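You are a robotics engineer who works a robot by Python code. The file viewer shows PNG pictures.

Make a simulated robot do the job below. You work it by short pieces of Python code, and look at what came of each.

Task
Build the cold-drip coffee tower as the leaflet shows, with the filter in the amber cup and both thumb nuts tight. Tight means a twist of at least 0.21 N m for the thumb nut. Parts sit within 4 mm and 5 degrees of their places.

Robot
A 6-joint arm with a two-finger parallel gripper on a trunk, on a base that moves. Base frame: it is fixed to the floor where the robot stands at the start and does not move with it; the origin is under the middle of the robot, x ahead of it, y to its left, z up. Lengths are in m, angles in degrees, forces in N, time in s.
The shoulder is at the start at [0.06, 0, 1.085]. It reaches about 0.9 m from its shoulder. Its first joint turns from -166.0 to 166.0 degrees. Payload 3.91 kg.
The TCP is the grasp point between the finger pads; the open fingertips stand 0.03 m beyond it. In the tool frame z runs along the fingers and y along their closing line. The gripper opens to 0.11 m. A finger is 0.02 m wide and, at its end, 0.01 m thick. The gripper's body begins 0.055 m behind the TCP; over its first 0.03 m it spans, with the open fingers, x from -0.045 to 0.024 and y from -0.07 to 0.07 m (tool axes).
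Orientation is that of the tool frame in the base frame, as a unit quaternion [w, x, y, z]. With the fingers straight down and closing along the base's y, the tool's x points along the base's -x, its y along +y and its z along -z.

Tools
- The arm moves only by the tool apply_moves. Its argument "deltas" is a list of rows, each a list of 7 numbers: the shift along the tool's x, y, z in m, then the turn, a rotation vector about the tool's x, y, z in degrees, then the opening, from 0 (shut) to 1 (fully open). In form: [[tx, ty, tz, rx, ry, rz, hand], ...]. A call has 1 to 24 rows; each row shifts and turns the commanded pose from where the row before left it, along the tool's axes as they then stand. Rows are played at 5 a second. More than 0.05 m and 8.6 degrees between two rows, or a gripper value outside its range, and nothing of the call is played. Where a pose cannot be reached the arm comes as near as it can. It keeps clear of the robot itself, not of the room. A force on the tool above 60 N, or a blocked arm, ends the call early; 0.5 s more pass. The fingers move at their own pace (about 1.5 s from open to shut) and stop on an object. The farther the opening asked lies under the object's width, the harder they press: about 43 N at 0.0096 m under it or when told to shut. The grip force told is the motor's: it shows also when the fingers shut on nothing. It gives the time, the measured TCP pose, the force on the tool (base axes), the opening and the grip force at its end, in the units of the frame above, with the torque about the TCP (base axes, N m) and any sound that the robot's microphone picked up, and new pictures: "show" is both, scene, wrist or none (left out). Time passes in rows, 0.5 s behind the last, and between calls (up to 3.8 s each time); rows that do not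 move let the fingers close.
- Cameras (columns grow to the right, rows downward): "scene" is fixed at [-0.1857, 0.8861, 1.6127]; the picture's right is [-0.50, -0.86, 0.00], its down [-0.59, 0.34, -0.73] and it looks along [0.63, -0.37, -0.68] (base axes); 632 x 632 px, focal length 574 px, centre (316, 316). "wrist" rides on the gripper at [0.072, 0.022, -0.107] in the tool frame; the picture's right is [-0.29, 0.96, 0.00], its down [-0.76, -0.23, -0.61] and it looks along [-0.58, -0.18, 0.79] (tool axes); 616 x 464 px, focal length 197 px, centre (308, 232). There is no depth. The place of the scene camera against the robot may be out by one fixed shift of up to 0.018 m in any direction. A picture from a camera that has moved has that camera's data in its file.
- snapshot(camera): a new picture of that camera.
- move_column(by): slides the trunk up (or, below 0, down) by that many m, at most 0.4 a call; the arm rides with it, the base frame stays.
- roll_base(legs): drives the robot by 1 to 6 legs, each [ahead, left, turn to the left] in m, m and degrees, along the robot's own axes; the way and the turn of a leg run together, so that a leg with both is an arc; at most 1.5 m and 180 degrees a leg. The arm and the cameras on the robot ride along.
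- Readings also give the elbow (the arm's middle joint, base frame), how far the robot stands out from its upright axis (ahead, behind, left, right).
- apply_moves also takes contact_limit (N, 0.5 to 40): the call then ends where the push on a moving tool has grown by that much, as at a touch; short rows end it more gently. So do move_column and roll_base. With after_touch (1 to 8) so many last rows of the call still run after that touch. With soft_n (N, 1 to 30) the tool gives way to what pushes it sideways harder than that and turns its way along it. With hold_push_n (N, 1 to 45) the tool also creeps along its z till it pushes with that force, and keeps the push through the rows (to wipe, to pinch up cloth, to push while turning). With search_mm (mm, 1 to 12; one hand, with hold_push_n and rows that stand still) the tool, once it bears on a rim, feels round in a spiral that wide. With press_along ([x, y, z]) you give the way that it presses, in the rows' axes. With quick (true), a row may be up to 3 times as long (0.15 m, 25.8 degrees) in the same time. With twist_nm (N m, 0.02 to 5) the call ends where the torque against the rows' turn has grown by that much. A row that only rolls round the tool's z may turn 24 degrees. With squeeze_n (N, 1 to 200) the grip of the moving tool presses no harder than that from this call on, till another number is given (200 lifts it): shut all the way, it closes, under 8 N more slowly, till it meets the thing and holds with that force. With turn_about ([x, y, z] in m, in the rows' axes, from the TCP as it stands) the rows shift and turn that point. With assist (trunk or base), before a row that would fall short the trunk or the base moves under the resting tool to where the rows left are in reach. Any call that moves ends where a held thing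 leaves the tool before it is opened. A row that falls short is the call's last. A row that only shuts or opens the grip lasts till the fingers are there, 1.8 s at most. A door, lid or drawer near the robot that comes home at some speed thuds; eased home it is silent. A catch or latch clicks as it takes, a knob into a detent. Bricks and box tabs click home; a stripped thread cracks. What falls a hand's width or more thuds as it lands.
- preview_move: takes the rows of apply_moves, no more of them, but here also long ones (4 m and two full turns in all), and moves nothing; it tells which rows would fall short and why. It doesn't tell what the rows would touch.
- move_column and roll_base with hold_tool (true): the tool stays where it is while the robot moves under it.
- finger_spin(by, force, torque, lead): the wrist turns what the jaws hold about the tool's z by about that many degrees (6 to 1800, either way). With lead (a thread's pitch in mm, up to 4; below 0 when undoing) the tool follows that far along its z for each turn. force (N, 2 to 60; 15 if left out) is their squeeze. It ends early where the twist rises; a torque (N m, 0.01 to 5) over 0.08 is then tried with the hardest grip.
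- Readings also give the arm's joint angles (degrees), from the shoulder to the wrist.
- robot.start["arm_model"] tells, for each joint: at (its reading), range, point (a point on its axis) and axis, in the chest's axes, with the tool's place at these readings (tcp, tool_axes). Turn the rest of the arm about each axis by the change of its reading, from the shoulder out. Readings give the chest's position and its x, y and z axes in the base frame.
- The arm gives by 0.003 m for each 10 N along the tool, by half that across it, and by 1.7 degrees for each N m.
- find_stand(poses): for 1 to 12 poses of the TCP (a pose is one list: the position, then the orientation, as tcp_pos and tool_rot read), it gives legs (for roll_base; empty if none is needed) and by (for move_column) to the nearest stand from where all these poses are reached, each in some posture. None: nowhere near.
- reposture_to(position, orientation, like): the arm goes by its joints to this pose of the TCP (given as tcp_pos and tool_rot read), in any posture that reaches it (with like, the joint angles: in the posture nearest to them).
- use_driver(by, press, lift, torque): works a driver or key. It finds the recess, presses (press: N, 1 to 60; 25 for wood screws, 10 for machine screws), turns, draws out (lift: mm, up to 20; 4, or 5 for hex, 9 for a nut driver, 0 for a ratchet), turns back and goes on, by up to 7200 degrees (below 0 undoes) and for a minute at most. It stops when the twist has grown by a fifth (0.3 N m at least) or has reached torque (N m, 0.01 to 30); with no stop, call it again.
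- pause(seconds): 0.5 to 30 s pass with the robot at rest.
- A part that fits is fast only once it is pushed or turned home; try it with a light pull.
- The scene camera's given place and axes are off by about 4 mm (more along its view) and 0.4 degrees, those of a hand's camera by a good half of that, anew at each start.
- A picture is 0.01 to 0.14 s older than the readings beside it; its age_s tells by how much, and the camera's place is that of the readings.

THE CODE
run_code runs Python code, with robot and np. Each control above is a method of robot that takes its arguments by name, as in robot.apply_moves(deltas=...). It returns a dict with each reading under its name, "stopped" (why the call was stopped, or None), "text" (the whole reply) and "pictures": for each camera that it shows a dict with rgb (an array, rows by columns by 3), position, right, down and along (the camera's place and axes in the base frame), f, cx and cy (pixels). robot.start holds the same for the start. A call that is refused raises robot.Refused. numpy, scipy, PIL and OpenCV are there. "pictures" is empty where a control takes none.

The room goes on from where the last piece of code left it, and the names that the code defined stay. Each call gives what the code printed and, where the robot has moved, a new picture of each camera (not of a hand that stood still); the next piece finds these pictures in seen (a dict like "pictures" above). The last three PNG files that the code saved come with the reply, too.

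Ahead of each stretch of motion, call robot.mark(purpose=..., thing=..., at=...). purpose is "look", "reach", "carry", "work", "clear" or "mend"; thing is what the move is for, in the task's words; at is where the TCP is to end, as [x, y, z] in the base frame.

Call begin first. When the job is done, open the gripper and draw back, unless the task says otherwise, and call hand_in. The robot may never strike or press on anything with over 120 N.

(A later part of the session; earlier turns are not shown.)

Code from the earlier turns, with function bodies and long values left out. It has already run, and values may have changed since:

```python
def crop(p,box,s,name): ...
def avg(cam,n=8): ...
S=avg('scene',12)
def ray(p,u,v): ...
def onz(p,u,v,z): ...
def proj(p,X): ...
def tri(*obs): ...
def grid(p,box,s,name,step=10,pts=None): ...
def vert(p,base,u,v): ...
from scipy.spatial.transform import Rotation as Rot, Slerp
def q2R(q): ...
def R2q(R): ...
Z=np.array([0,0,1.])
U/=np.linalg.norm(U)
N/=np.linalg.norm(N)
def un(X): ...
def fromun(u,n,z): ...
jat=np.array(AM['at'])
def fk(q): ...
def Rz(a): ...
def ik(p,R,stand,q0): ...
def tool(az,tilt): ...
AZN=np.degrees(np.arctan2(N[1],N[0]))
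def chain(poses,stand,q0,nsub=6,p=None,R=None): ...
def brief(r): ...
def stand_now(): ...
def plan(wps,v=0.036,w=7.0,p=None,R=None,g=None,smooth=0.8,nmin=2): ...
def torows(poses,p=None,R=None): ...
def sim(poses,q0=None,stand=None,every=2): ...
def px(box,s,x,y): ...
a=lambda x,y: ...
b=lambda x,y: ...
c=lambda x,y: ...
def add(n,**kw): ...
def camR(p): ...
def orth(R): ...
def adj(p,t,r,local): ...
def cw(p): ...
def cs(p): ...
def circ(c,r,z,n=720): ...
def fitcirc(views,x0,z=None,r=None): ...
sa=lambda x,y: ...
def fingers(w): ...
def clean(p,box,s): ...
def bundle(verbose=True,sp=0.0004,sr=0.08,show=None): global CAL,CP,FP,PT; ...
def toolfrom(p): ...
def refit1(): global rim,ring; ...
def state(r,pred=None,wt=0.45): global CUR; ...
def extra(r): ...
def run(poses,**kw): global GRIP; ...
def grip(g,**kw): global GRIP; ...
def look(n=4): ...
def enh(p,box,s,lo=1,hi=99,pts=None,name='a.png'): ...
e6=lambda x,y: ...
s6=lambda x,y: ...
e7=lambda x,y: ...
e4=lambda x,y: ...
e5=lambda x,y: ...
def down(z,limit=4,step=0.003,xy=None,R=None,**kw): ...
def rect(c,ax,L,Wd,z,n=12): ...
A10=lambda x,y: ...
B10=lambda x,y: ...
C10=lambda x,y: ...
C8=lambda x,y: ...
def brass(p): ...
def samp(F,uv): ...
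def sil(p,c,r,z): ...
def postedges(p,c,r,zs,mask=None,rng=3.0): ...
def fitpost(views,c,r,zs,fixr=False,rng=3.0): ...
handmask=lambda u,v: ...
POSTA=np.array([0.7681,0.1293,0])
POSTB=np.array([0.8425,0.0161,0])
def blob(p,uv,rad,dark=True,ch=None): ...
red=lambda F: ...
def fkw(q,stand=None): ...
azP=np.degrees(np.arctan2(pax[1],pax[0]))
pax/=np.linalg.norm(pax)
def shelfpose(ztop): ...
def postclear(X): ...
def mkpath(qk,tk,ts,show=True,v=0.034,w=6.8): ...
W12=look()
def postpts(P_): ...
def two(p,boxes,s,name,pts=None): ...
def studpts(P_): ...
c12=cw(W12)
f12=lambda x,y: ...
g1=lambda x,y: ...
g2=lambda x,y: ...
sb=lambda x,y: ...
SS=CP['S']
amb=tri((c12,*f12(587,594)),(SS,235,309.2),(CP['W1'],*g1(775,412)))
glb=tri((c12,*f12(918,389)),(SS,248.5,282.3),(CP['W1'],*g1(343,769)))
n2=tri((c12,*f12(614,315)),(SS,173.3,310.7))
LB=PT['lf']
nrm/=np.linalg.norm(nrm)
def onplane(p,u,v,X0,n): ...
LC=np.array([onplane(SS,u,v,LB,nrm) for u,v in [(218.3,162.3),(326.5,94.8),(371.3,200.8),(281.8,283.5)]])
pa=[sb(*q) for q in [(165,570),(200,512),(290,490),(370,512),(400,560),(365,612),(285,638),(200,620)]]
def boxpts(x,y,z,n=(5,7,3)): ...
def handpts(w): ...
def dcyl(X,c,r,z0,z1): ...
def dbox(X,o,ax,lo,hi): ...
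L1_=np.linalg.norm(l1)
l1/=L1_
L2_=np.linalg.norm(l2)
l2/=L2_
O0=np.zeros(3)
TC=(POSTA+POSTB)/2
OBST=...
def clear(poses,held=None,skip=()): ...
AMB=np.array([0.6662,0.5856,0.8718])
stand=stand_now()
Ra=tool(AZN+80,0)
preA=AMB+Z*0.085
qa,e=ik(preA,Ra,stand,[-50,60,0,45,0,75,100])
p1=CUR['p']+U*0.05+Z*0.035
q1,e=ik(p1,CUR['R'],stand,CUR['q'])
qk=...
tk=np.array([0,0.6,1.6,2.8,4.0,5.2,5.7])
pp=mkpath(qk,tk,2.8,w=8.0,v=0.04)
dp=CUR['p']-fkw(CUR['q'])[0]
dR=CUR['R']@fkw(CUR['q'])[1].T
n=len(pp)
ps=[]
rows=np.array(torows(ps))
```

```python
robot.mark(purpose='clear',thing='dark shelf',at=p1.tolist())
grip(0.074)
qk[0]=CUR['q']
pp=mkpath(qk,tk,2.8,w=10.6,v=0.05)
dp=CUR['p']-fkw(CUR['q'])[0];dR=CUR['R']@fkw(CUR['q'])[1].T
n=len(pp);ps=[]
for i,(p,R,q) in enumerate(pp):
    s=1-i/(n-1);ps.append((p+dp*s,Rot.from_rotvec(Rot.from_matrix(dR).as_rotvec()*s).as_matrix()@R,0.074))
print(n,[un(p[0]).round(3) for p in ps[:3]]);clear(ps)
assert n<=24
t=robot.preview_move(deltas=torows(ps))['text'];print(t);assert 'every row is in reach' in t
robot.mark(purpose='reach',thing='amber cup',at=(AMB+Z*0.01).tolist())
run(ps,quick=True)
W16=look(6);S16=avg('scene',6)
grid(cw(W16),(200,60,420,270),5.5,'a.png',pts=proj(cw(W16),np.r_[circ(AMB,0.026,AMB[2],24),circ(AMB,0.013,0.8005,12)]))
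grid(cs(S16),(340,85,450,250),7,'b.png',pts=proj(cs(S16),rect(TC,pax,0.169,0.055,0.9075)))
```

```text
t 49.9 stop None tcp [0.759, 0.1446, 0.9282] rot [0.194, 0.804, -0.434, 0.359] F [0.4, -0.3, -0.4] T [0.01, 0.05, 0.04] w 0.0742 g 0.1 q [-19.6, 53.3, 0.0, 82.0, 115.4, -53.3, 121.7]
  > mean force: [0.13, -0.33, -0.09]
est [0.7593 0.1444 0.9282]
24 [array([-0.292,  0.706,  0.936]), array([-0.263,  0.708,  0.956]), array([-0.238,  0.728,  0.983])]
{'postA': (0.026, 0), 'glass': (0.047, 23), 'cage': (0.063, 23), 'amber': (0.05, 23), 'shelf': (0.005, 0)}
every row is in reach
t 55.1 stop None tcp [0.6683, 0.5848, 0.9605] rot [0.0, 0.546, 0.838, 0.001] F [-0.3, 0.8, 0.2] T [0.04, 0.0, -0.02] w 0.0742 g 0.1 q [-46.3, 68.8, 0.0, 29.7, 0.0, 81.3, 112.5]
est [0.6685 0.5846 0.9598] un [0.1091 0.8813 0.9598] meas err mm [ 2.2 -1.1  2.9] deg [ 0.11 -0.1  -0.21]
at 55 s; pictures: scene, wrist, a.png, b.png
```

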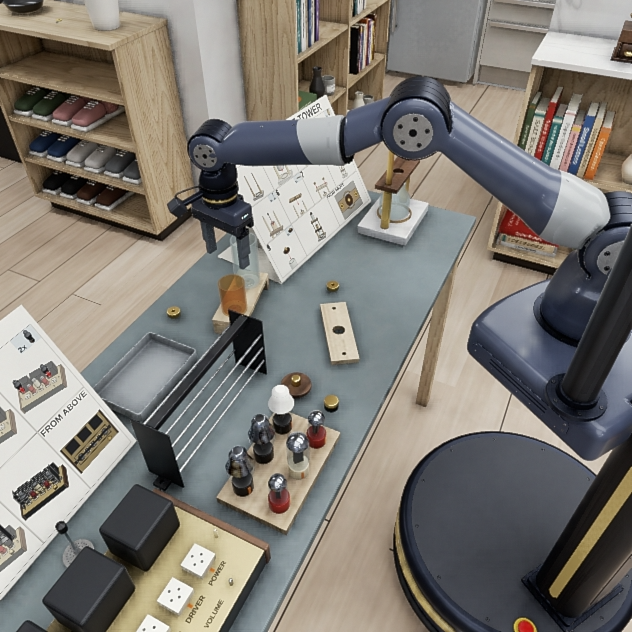

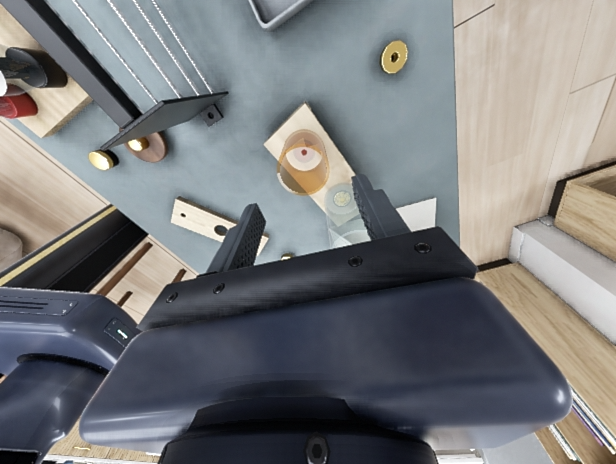

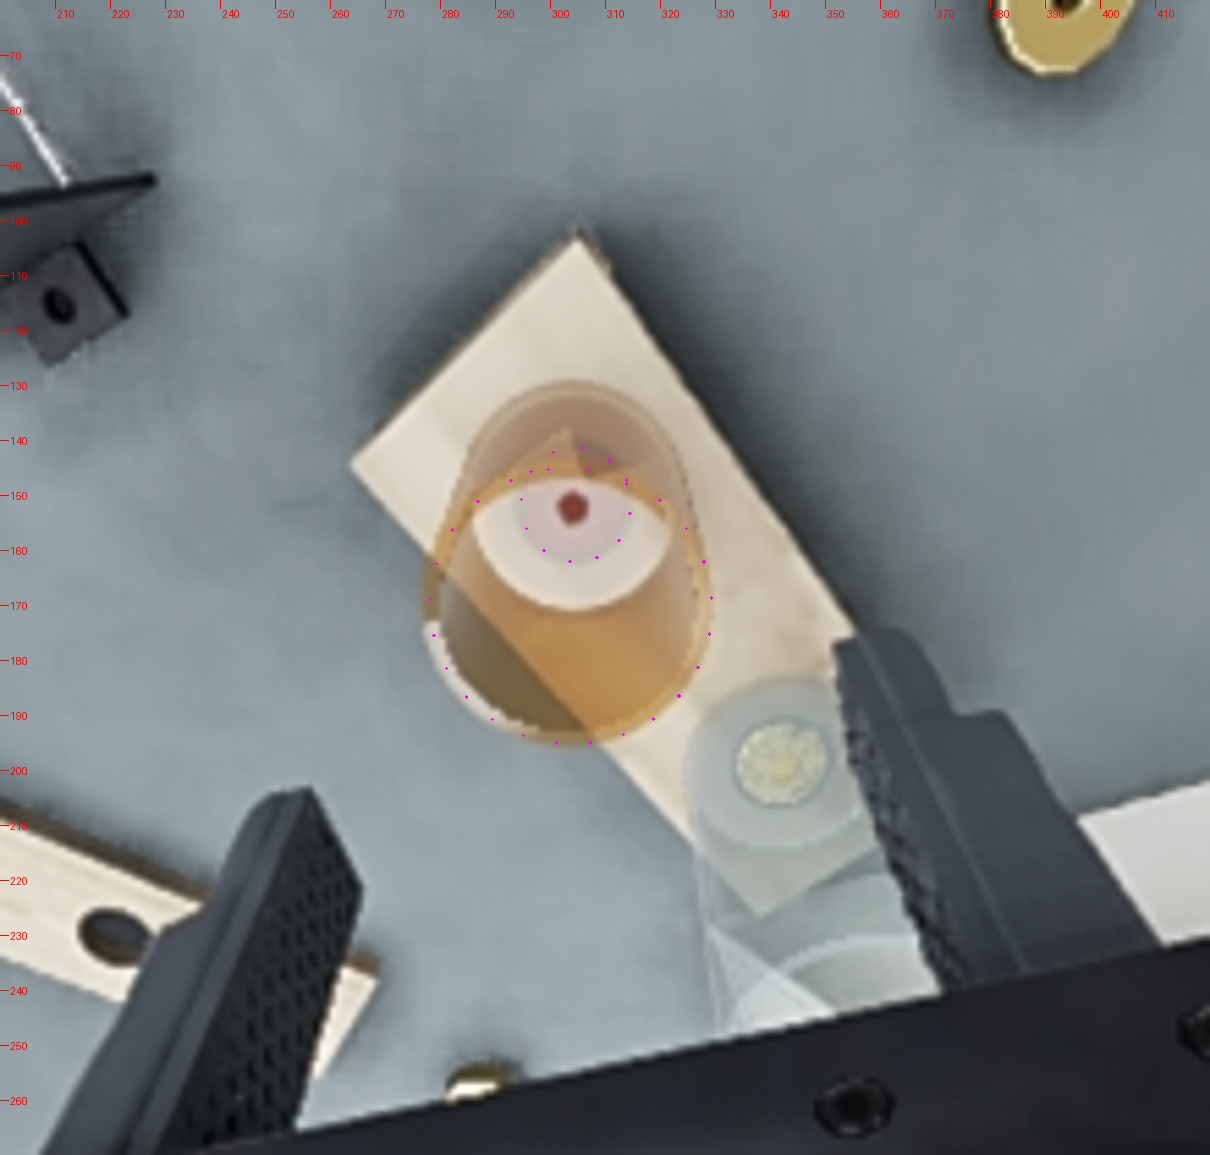

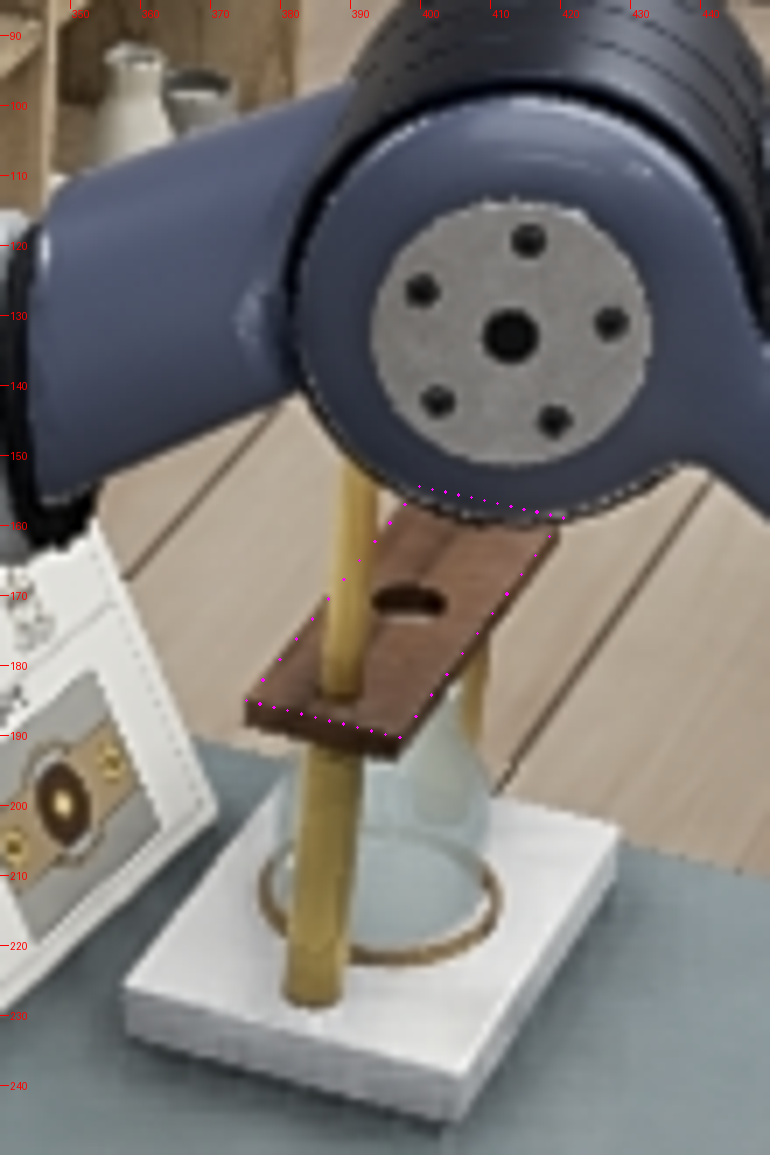

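```python
h16=lambda x,y:px((200,60),5.5,x,y)
am=fitcirc([(cw(W16),[h16(*q) for q in [(432,600),(440,665),(490,718),(565,740),(640,722),(693,670),(706,600),(690,535),(655,497),(570,470),(490,495),(448,545)]])],np.r_[AMB,0.026],z=AMB[2])
AMB[:2]=(AMB[:2]+am[:2]*2)/3
GA=AMB+Z*0.010
run(plan([(GA+Z*0.04,Ra,0.072),(GA,Ra,0.07)],v=0.02))
grip(0,squeeze_n=35)
W17=look(6)
grid(cw(W17),(220,110,400,270),6.5,'a.png',pts=proj(cw(W17),np.r_[circ(CUR['p'],0.026,AMB[2],24),circ(CUR['p'],0.013,0.8005,12)]))
```

```text
circle [0.666  0.5857 0.8718 0.0256] un [0.1113 0.8799 0.8718] rms 0.38
t 56.9 stop None tcp [0.6646, 0.5853, 0.8803] rot [-0.001, 0.542, 0.84, 0.001] F [0.4, 0.2, -0.5] T [-0.04, 0.04, 0.02] w 0.0702 g 0.0 q [-46.5, 74.2, 0.0, 32.7, 0.1, 72.9, 112.3]
est [0.6655 0.5856 0.8813] un [0.1115 0.8795 0.8813] meas err mm [-1.  -0.1 -0.8] deg [ 0.1  -0.02  0.14]
t 58.0 stop None tcp [0.665, 0.5849, 0.8804] rot [0.0, 0.542, 0.84, 0.0] F [-0.1, 0.0, 0.4] T [0.0, -0.01, 0.0] w 0.0523 g 33.7 q [-46.5, 74.3, 0.0, 32.5, 0.1, 73.1, 112.2]
  > mean force: [-0.2, 0.45, 0.26]
est [0.6656 0.585  0.8807]
at 58 s; pictures: scene, wrist, a.png
```

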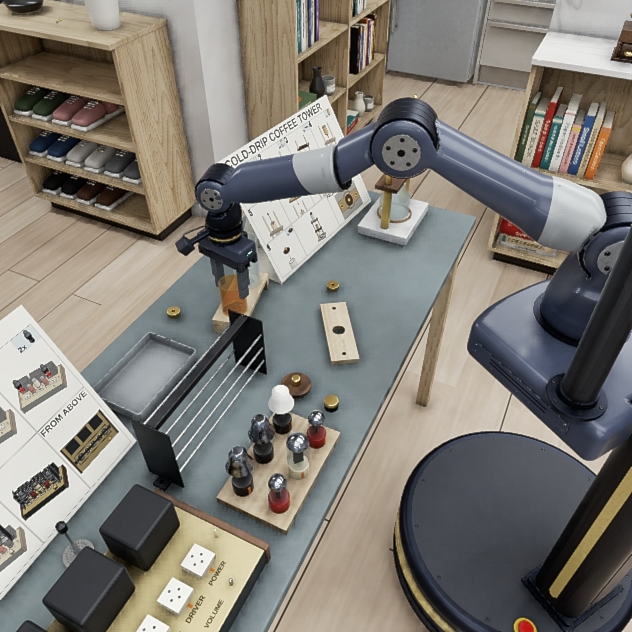

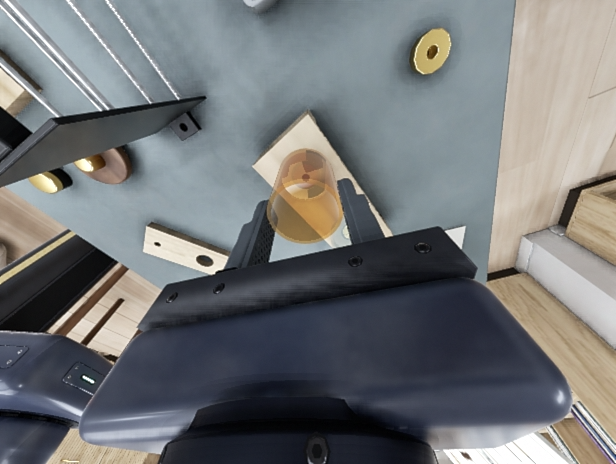

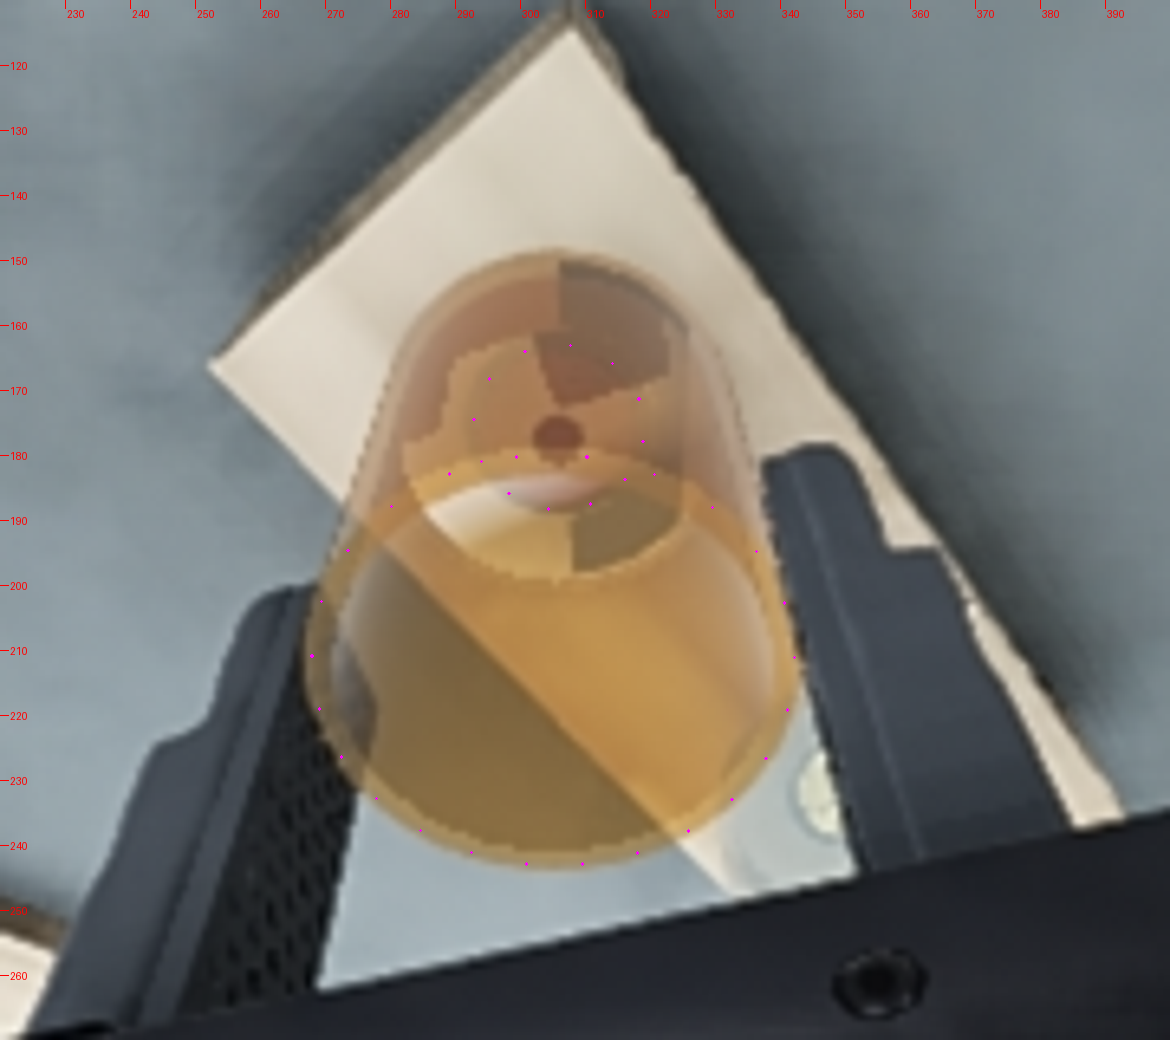

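```python
pA,RA=CUR['p'].copy(),CUR['R'].copy()
cupH=pA[2]-0.8003
def cylpts(r,z0,z1,n=16,m=4): return np.concatenate([circ([0,0],r,z,n) for z in np.linspace(z0,z1,m)])
CUP=np.r_[cylpts(0.027,0.009,cupH),cylpts(0.012,cupH,cupH+0.03)]
TC=np.array([0,0,0.])+fromun(-0.3915,0.7079,0)
Rt=tool(azP+180,0)
seatA=TC+Z*(0.908+cupH)
robot.mark(purpose='carry',thing='amber cup',at=seatA.tolist())
ps=plan([(pA+Z*0.07,Ra,0),(fromun(0.06,0.80,1.03),Ra,0),(fromun(-0.30,0.615,1.06),Rt,0),(fromun(-0.385,0.63,1.06),Rt,0),(TC+Z*1.055,Rt,0),(TC+Z*1.035,Rt,0)],v=0.04,smooth=0.7)
print(len(ps),[un(p[0]).round(3) for p in ps[:4]]);clear(ps,held=(CUP,0.053),skip=('amber',));sim(ps,every=5)
print(robot.preview_move(deltas=torows(ps)[:24])['text'])
```

```text
22 [array([0.111, 0.879, 0.892]), array([0.11 , 0.878, 0.92 ]), array([0.104, 0.869, 0.954]), array([0.091, 0.848, 0.981])]
{'postA': (0.034, 21), 'postB': (0.025, 21), 'glass': (0.029, 3), 'cage': (0.057, 0), 'shelf': (0.017, 21), 'table': (0.02, 0)}
0 [0.111 0.879 0.892] [-46.  74.   0.  32.   0.  74. 112.] step 1 
5 [0.053 0.801 1.025] [-42.  49.   0.  57.  -0.  75. 108.] step 7 
10 [-0.116  0.709  1.045] [-24.  34.   0.  78.  -0.  68.  85.] step 5 
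15 [-0.291  0.624  1.059] [-0. 31.  0. 80. -0. 69. 57.] step 5 
20 [-0.391  0.704  1.042] [ 4. 51.  0. 49. -0. 80. 53.] step 4 
21 [-0.392  0.708  1.035] [ 3. 52.  0. 49. -0. 79. 53.] step 1 
every row is in reach
at 58 s; pictures: scene, wrist
```

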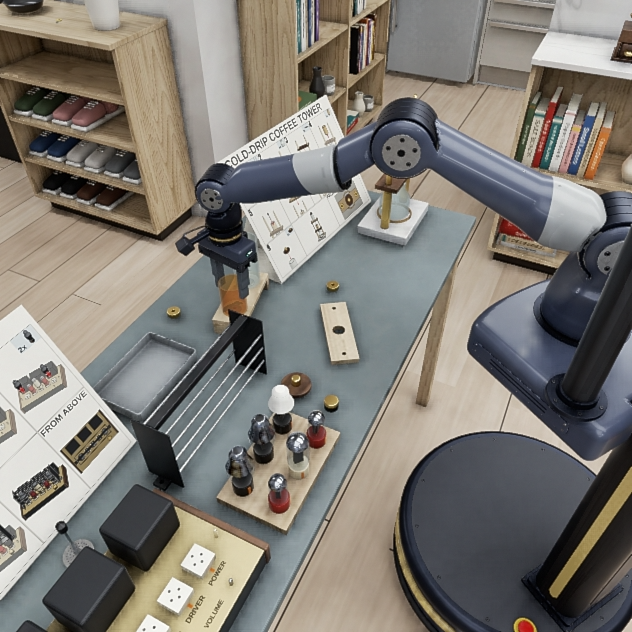

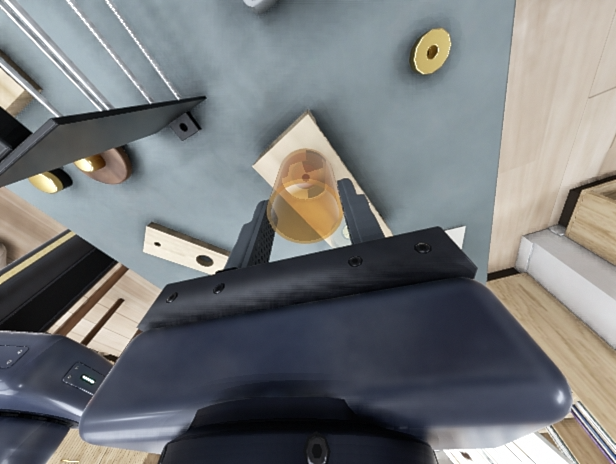

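```python
ps=plan([(pA+Z*0.085,RA,0),(fromun(0.06,0.80,1.035),Ra,0),(fromun(-0.30,0.615,1.06),Rt,0),(fromun(-0.385,0.63,1.06),Rt,0),(TC+Z*1.055,Rt,0),(TC+Z*1.035,Rt,0)],v=0.04,smooth=0.7)
ps=[(pA+Z*h,RA,0) for h in (0.005,0.02,0.044)]+ps[2:]
rows=np.array(torows(ps));print(len(ps),np.linalg.norm(rows[:,:3],axis=1).max(),[un(p[0]).round(3) for p in ps[:5]])
run(ps)
W18=look(6);S18=avg('scene',6)
c18=cw(W18)
grid(c18,(230,60,390,260),6.5,'a.png',pts=proj(c18,np.r_[circ(TC,0.0133,0.908,16),circ(POSTA,0.003,1.072,10),rect(TC,pax,0.169,0.055,0.908)]))
grid(cs(S18),(360,95,440,205),11,'b.png',pts=proj(cs(S18),np.r_[circ(CUR['p'],0.0265,CUR['p'][2]-cupH,16),circ(TC,0.0133,0.908,10)]))
```

```text
23 0.03960320726822778 [array([0.111, 0.879, 0.886]), array([0.111, 0.879, 0.901]), array([0.111, 0.879, 0.925]), array([0.107, 0.873, 0.957]), array([0.096, 0.855, 0.985])]
t 63.4 stop None tcp [0.8036, 0.0738, 1.0342] rot [-0.002, 0.476, 0.879, 0.0] F [0.0, -0.2, -1.6] T [0.03, 0.02, 0.03] w 0.0523 g 34.0 q [3.4, 51.5, 0.0, 49.8, 0.2, 78.7, 53.5]
est [0.8047 0.0733 1.0342] un [-0.3907  0.7072  1.0342] meas err mm [-1.8  0.5 -1.4] deg [ 0.07  0.09 -0.06]
at 63 s; pictures: scene, wrist, a.png, b.png
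```

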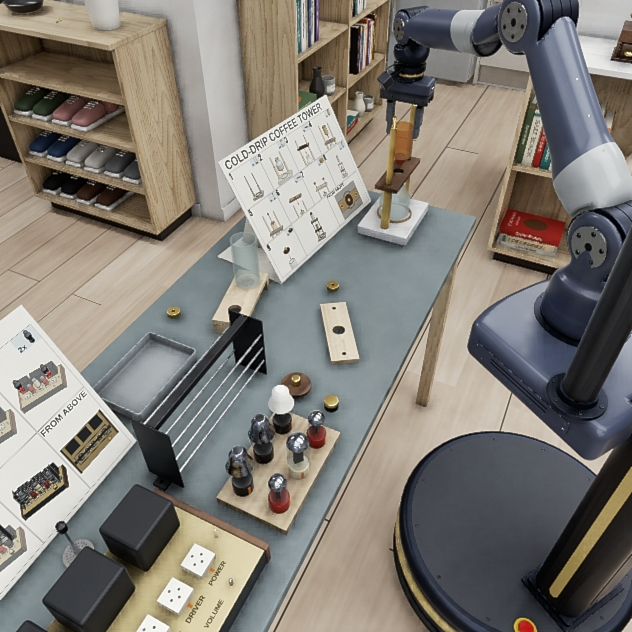

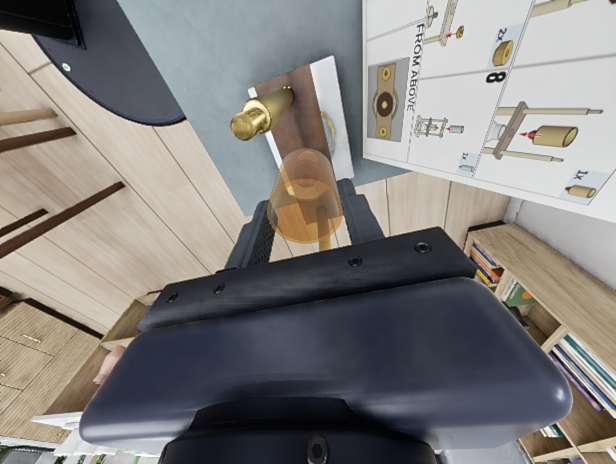

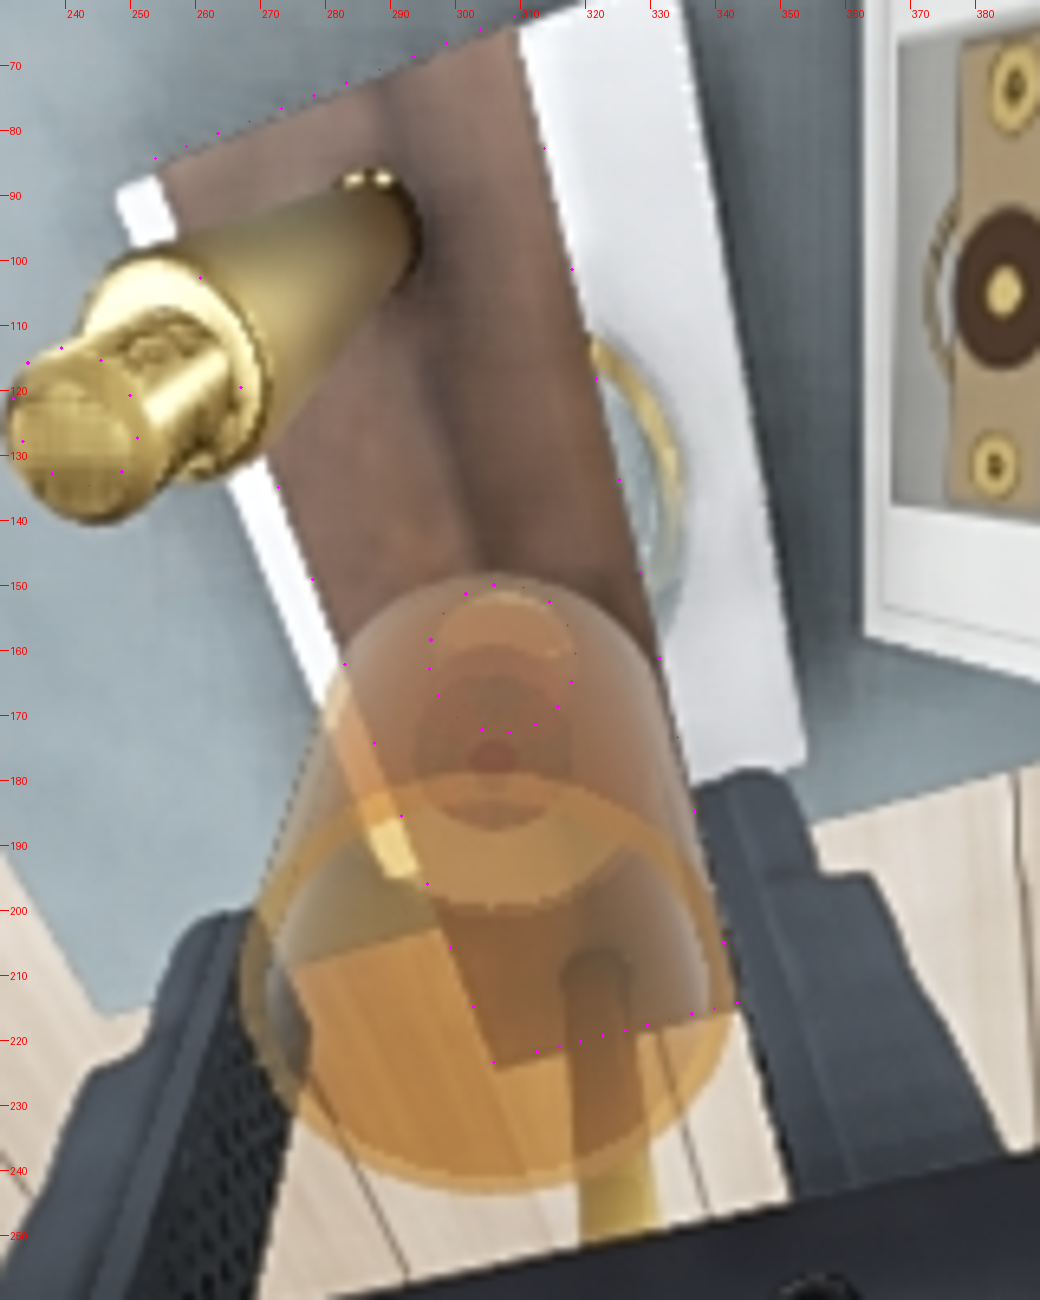

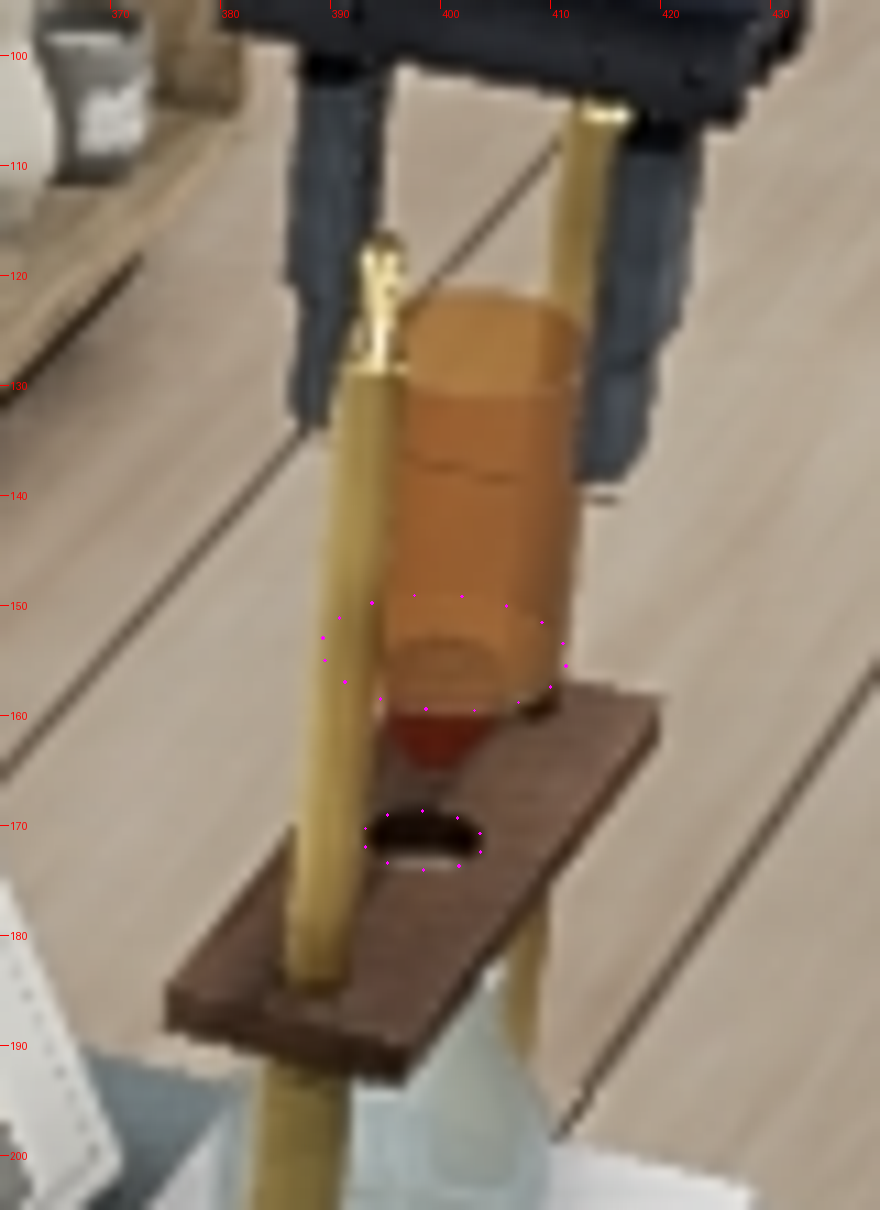

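```python
sA=onz(c18,241,128.5,1.072);print(un(sA),un(POSTA))
xy=TC+0.9*np.r_[(sA-POSTA)[:2],0]
run(plan([(np.r_[xy[:2],seatA[2]+0.02],Rt,0)],v=0.014))
r=down(seatA[2]-0.004,4,step=0.004,xy=xy)
print('cup bottom z',CUR['p'][2]-cupH)
S19=avg('scene',6);W19=look()
grid(cs(S19),(355,95,445,215),10,'b.png')
```

```text
[-0.3248  0.7076  1.072 ] [-0.3238  0.7084  0.    ]
t 64.7 stop None tcp [0.8043, 0.0713, 1.0083] rot [-0.002, 0.476, 0.879, 0.0] F [-0.2, -0.2, -0.8] T [0.0, 0.0, -0.02] w 0.0523 g 34.5 q [3.6, 53.0, 0.0, 51.6, 0.2, 75.5, 53.3]
est [0.8051 0.0714 1.0085] un [-0.3925  0.7066  1.0085] meas err mm [-0.8 -0.7  0.1] deg [ 0.07  0.07 -0.08]
t 66.6 stop stopped in row 7: the force on the tool changed by as much as was asked; the commanded pose now lies on the row's line, as far along as the tool got tcp [0.805, 0.0716, 0.9903] rot [-0.001, 0.476, 0.879, 0.0] F [0.7, -0.2, 0.7] T [0.01, -0.05, 0.0] w 0.0523 g 33.7 q [3.6, 54.2, 0.0, 52.6, 0.2, 73.2, 53.4]
  > stopped in row 7: the force on the tool changed by as much as was asked; the commanded pose now lies on the row's line, as far along as the tool got
est [0.8056 0.0719 0.99  ] un [-0.3923  0.7072  0.99  ] meas err mm [0.  0.1 5.5] deg [-0.02  0.03 -0.05]
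cup bottom z 0.9095271821054065
at 67 s; pictures: scene, wrist, b.png
```

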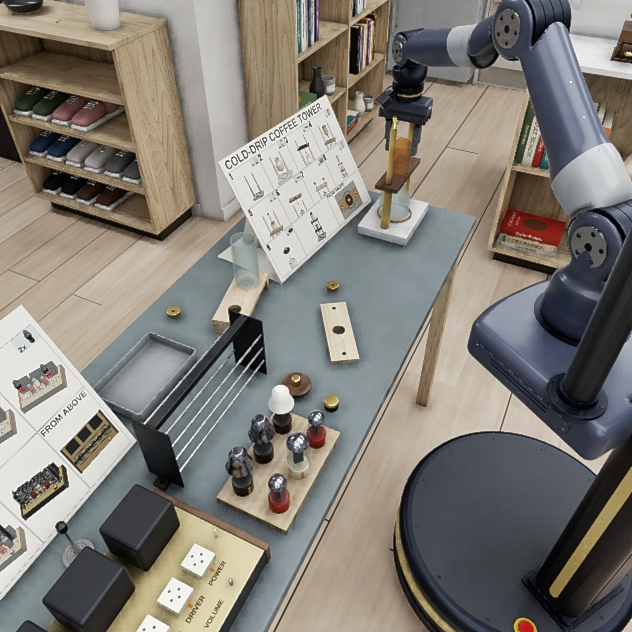

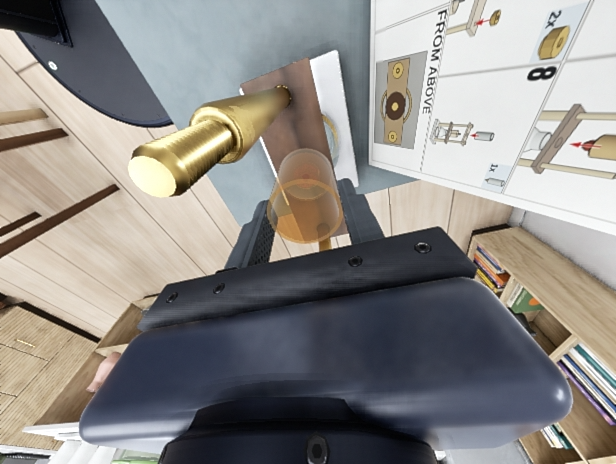

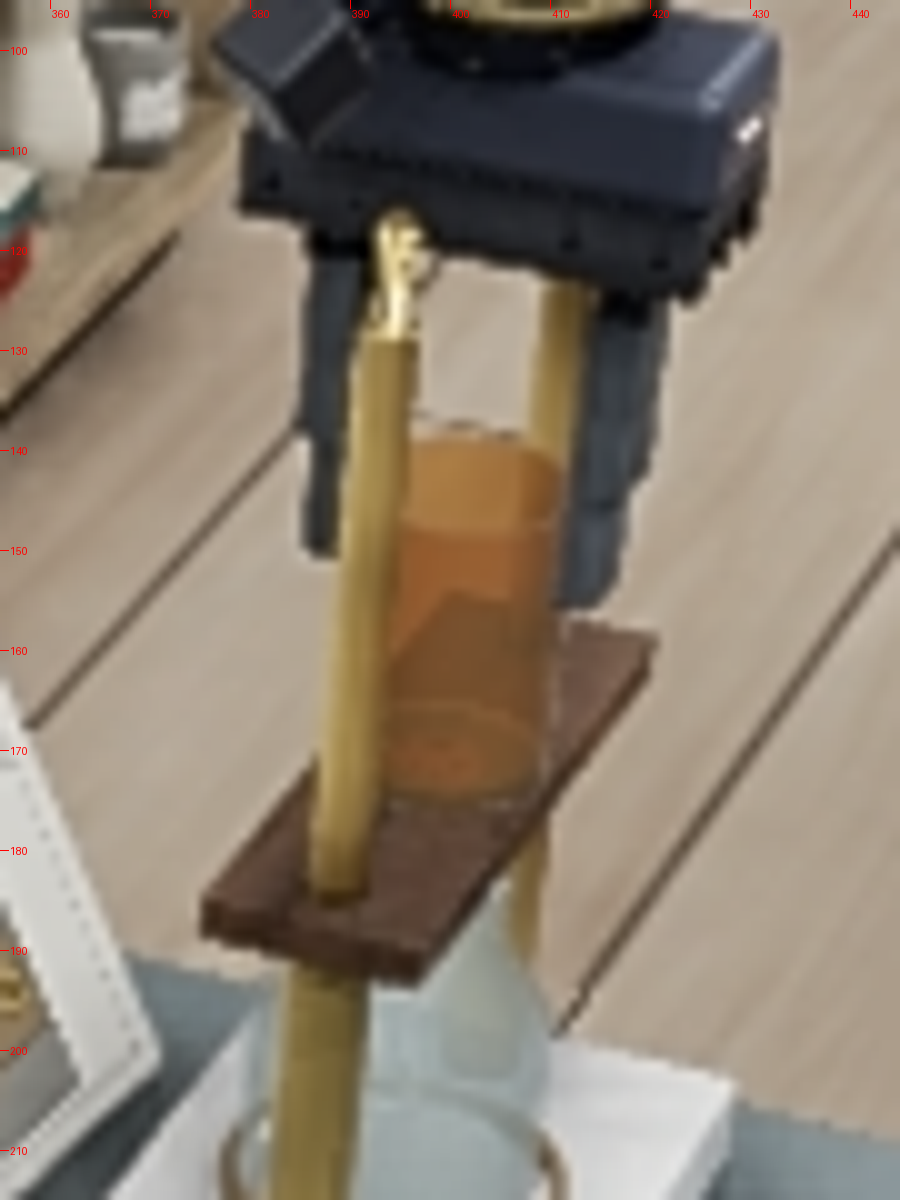

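```python
grid(S,(0,400,290,632),4.6,'a.png')
fb=onz(SS,78.5,555,0.762);print(un(fb),un(vert(SS,fb,61.7,527.3)))
print('leaflet2',un(onz(SS,136,442,0.763)),un(onz(SS,0,600,0.763)))
print('edge',[un(onz(SS,u,v,0.761)) for u,v in [(475.5,217.5),(269,632),(368,190),(200,259),(81,370)]])
```

```text
[0.6453 0.8316 0.762 ] [0.6444 0.8313 0.8468]
leaflet2 [0.4476 0.881  0.763 ] [0.7427 0.8861 0.763 ]
edge [array([-0.504 ,  0.5185,  0.761 ]), array([0.6162, 0.5232, 0.761 ]), array([-0.514 ,  0.8274,  0.761 ]), array([-0.0434,  1.0774,  0.761 ]), array([0.3575, 1.0876, 0.761 ])]
at 67 s; pictures: a.png
```

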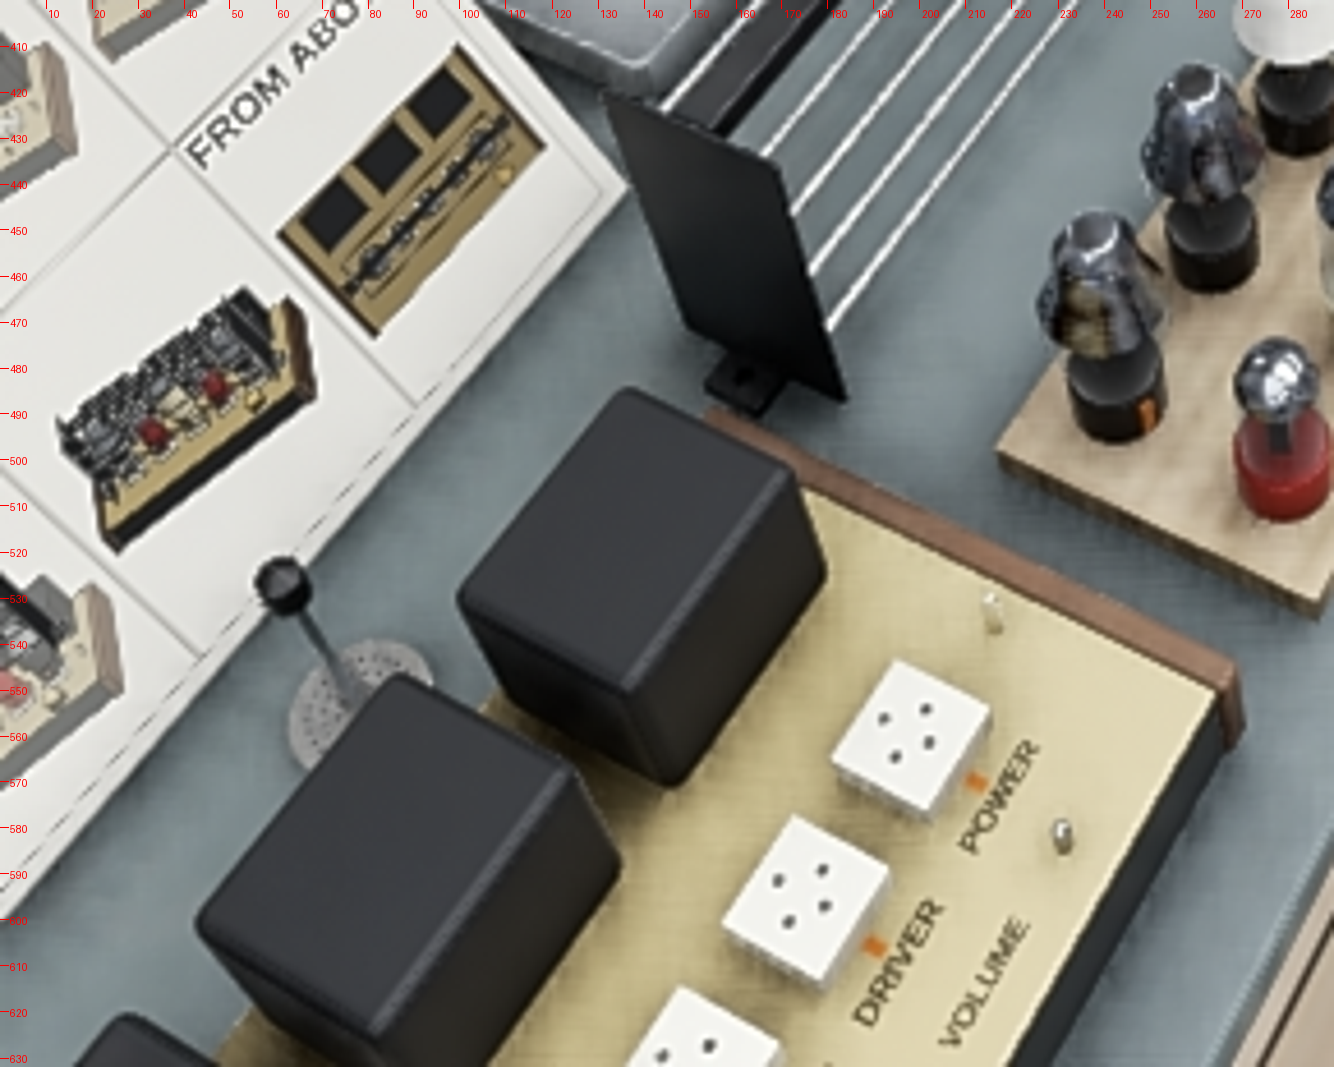

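```python
k=lambda x,y:px((0,400),4.6,x,y)
cb=onz(SS,*k(1245,722),0.765);ct=vert(SS,cb,*k(1240,665));print(un(cb),un(ct))
zc=ct[2]-0.003
for bot_,top_,far_ in (((672,790),(625,700),(458,597)),((622,865),(575,768),(398,674))):
    x=onz(SS,*k(*bot_),zc);t=vert(SS,x,*k(*top_));print(un(x),un(t),un(onz(SS,*k(*far_),t[2])))
FIL=fb.copy()
OBST['amp']=lambda X:dbox(X,O0,[U,N,Z],[0.53,0.67,0.76],[0.90,0.775,0.905])
l2n=np.array([0,np.sin(np.radians(28)),np.cos(np.radians(28))])
OBST['leaflet2']=lambda X:dbox(X,fromun(0.447,0.881,0.763),[U,N*l2n[1]+Z*l2n[2],np.cross(U,N*l2n[1]+Z*l2n[2])],[0,0,-0.003],[0.42,0.30,0.003])
OBST['amber']=lambda X:dcyl(X,TC,0.027,0.909,0.981)
OBST['tubes']=lambda X:dbox(X,O0,[U,N,Z],[0.28,0.54,0.76],[0.49,0.69,0.88])
print(un(np.array([0.1515,0.1097,0])))
for su,sn in [(0.35,0.19),(0.35,0.25),(0.3,0.3),(0.4,0.25)]:
    bb=fromun(su,sn,0)
    for az in (AZN+90,AZN+180,AZN):
        print(su,sn,round(az),ik(FIL+Z*0.105,tool(az,0),(bb[0],bb[1],0,1.084),[-50,50,0,60,0,70,100]))
```

```text
[0.5261 0.5698 0.765 ] [0.5257 0.5691 0.8046]
[0.6322 0.7068 0.8016] [0.633  0.7072 0.863 ] [0.6292 0.7716 0.863 ]
[0.6565 0.7064 0.8016] [0.6555 0.7059 0.8664] [0.6557 0.7695 0.8664]
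[0.0058 0.187  0.    ]
0.35 0.19 124 (array([-63.1612,  81.2273,   0.    ,  20.5437,   0.0163,  78.2809, 119.0345]), np.float64(1.1593407908807441e-10))
0.35 0.19 214 (array([-63.1588,  81.2273,   0.    ,  20.5437,   0.0163,  78.2809,  29.0322]), np.float64(1.162400393110981e-10))
0.35 0.19 34 (array([-63.1612,  81.2356,   0.    ,  20.5262,   0.0163,  78.29  , 209.0345]), np.float64(1.2276321567277766e-10))
0.35 0.25 124 (array([-65.8269,  70.069 ,   0.    ,  44.1114,   0.0198,  65.8707, 121.6955]), np.float64(1.552798829445253e-08))
0.35 0.25 214 (array([-65.8244,  70.0688,   0.    ,  44.1119,   0.0198,  65.8704,  31.6929]), np.float64(1.559869282304976e-08))
0.35 0.25 34 (array([-65.8268,  70.0738,   0.    ,  44.1014,   0.0198,  65.876 , 211.6953]), np.float64(1.577584608954359e-08))
0.3 0.3 124 (array([-72.264 ,  68.0454,   0.    ,  48.4192,   0.0258,  63.5842, 128.1292]), np.float64(9.074933543487623e-08))
0.3 0.3 214 (array([-72.2614,  68.0447,   0.    ,  48.4207,   0.0258,  63.5834,  38.1266]), np.float64(9.10006836679088e-08))
0.3 0.3 34 (array([-72.2636,  68.0498,   0.    ,  48.41  ,   0.0258,  63.5892, 218.1288]), np.float64(9.172829662426633e-08))
0.4 0.25 124 (array([-61.7711,  66.1652,   0.    ,  52.4473,   0.0169,  61.4397, 117.6397]), np.float64(1.9752341962962113e-10))
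0.4 0.25 214 (array([-61.7684,  66.1653,   0.    ,  52.4472,   0.0169,  61.4398,  27.637 ]), np.float64(1.998575882728276e-10))
0.4 0.25 34 (array([-61.7711,  66.1693,   0.    ,  52.4385,   0.0169,  61.4444, 207.6397]), np.float64(2.0146170665034125e-10))
at 67 s; pictures: none, as the robot has not moved
```

```python
Sv=dict(CP['S']);Sv['position']=CP['S']['position']-np.array([0.1525,0.1072,0])
for p0_,p1_ in (((575,378),(469.5,338)),((609,331),(496,303))): print('carriage',tri((CP['S'],*p0_),(Sv,*p1_)))
B=fromun(0.30,0.30,0);x,y,h=CUR['r']['robot x, y, heading'];base0=np.array([x+0.001,y-0.002,0]);mv=B-base0;print(mv,un(mv))
Rf=tool(195,0)
preF=np.r_[FIL[:2],0.995]
p0=CUR['p'];GRIP=0.068
ps=plan([(p0+Z*0.05,Rt,0.068),(fromun(-0.375,0.635,1.075),Rt,0.068),(fromun(-0.28,0.61,1.07),tool(130,0),0.06),(fromun(0.05,0.68,1.04),tool(165,0),0.05),(preF-mv,Rf,0.045)],v=0.045,smooth=0.7)
print(len(ps));clear(ps);sim(ps,every=5)
clear([(preF-mv*s,Rf,0.045) for s in np.linspace(1,0,10)])
print(robot.preview_move(deltas=torows(ps)[:24])['text'])
```

```text
carriage (array([0.1484, 0.1791, 0.867 ]), array([0.0074, 0.0074]))
carriage (array([0.1563, 0.1213, 0.9308]), array([0.002, 0.002]))
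[-0.0723  0.3089  0.    ] [0.2963 0.1134 0.    ]
22
{'postA': (0.027, 0), 'postB': (0.017, 0), 'cage': (0.055, 21), 'amber': (0.006, 0), 'shelf': (0.064, 0)}
0 [-0.392  0.707  1.002] [ 4. 54.  0. 52. -0. 75. 53.] step 2 
5 [-0.292  0.616  1.07 ] [ 0. 29.  0. 80. -0. 70. 50.] step 7 
10 [-0.079  0.653  1.052] [-28.  25.   0.  90.  -0.  65.  56.] step 6 
15 [0.135 0.691 1.027] [-54.  36.   0.  78.   0.  66.  61.] step 5 
20 [0.337 0.717 0.997] [-72.  56.   0.  48.   0.  76.  58.] step 7 
21 [0.349 0.718 0.995] [-72.  58.   0.  45.   0.  77.  58.] step 3 
{'cage': (0.055, 5), 'amp': (0.06, 5)}
every row is in reach
at 67 s; pictures: scene, wrist
```

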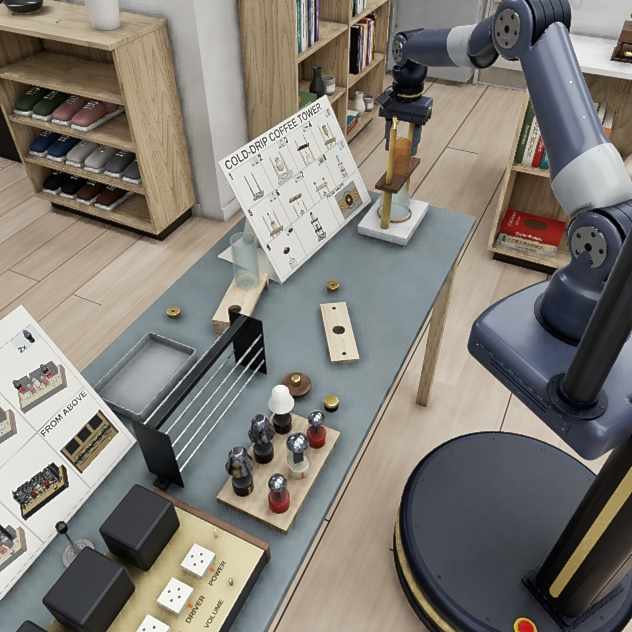

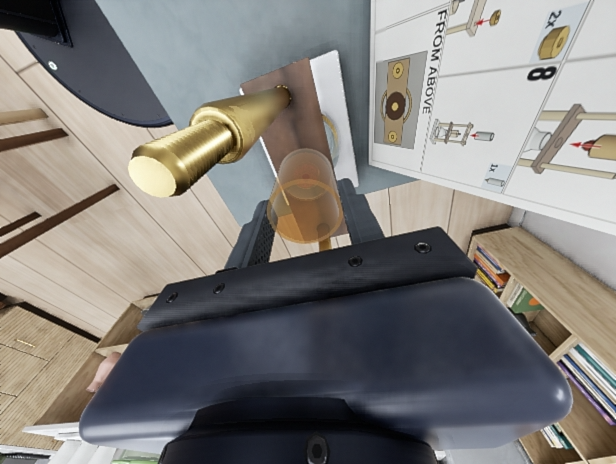

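```python
B=fromun(0.25,0.285,0);TH=AZN-0.1
mv=B-base0;th=np.radians(TH);leg=Rz(-TH/2-0.1)@mv/(2*np.sin(th/2)/th);print(leg)
def basepose(s):
    a_=th*s;d=Rz(TH*s/2+0.1)@leg*s*(2*np.sin(a_/2)/a_ if s>0 else 1);return base0+d,TH*s
rel=Rz(-TH)@(preF-B);Rf=tool(195,0);Rrel=Rz(-TH)@Rf
ride=[(basepose(s)[0]+Rz(basepose(s)[1])@rel,Rz(basepose(s)[1])@Rrel,0.045) for s in np.linspace(0,1,12)]
print([un(r_[0]).round(2) for r_ in ride[::3]]);clear(ride)
robot.mark(purpose='clear',thing='amber cup',at=fromun(-0.375,0.635,1.075).tolist())
grip(0.068,squeeze_n=200)
p0=CUR['p']
ps=plan([(p0+Z*0.06,Rt,0.068),(fromun(-0.375,0.635,1.075),Rt,0.068),(fromun(-0.28,0.625,1.07),tool(130,0),0.06),(ride[0][0],ride[0][1],0.045)],v=0.043,smooth=0.7)
print(len(ps));clear(ps)
robot.mark(purpose='reach',thing='filter',at=np.r_[FIL[:2],0.868].tolist())
run(ps)
```

```text
[0.0224 0.2683 0.    ]
[array([0.03, 0.86, 1.  ]), array([0.19, 0.89, 1.  ]), array([0.37, 0.89, 1.  ]), array([0.54, 0.86, 1.  ])]
{'glass': (0.049, 0), 'cage': (0.055, 8), 'amp': (0.07, 11), 'leaflet2': (0.062, 7)}
t 67.4 stop None tcp [0.8055, 0.0719, 0.9912] rot [-0.002, 0.476, 0.879, 0.0] F [-0.6, 0.3, -0.4] T [-0.01, 0.02, 0.01] w 0.0685 g 0.0 q [3.6, 54.3, 0.0, 52.3, 0.1, 73.4, 53.3]
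  > mean force: [-0.03, 0.28, 0.1]
est [0.8054 0.0717 0.9908]
17
{'postA': (0.021, 4), 'postB': (0.017, 0), 'glass': (0.049, 16), 'amber': (0.006, 0), 'shelf': (0.064, 0)}
t 71.4 stop None tcp [0.6986, 0.5048, 0.9928] rot [0.003, 0.164, 0.986, 0.001] F [-0.7, 0.4, -0.3] T [-0.01, -0.06, 0.03] w 0.0454 g 0.1 q [-39.4, 59.9, 0.0, 41.2, -0.2, 78.6, 58.4]
est [0.6984 0.5045 0.9937] un [0.0259 0.8611 0.9937] meas err mm [ 0.1  1.  -2.3] deg [ 0.01 -0.2   0.11]
at 71 s; pictures: scene, wrist
```

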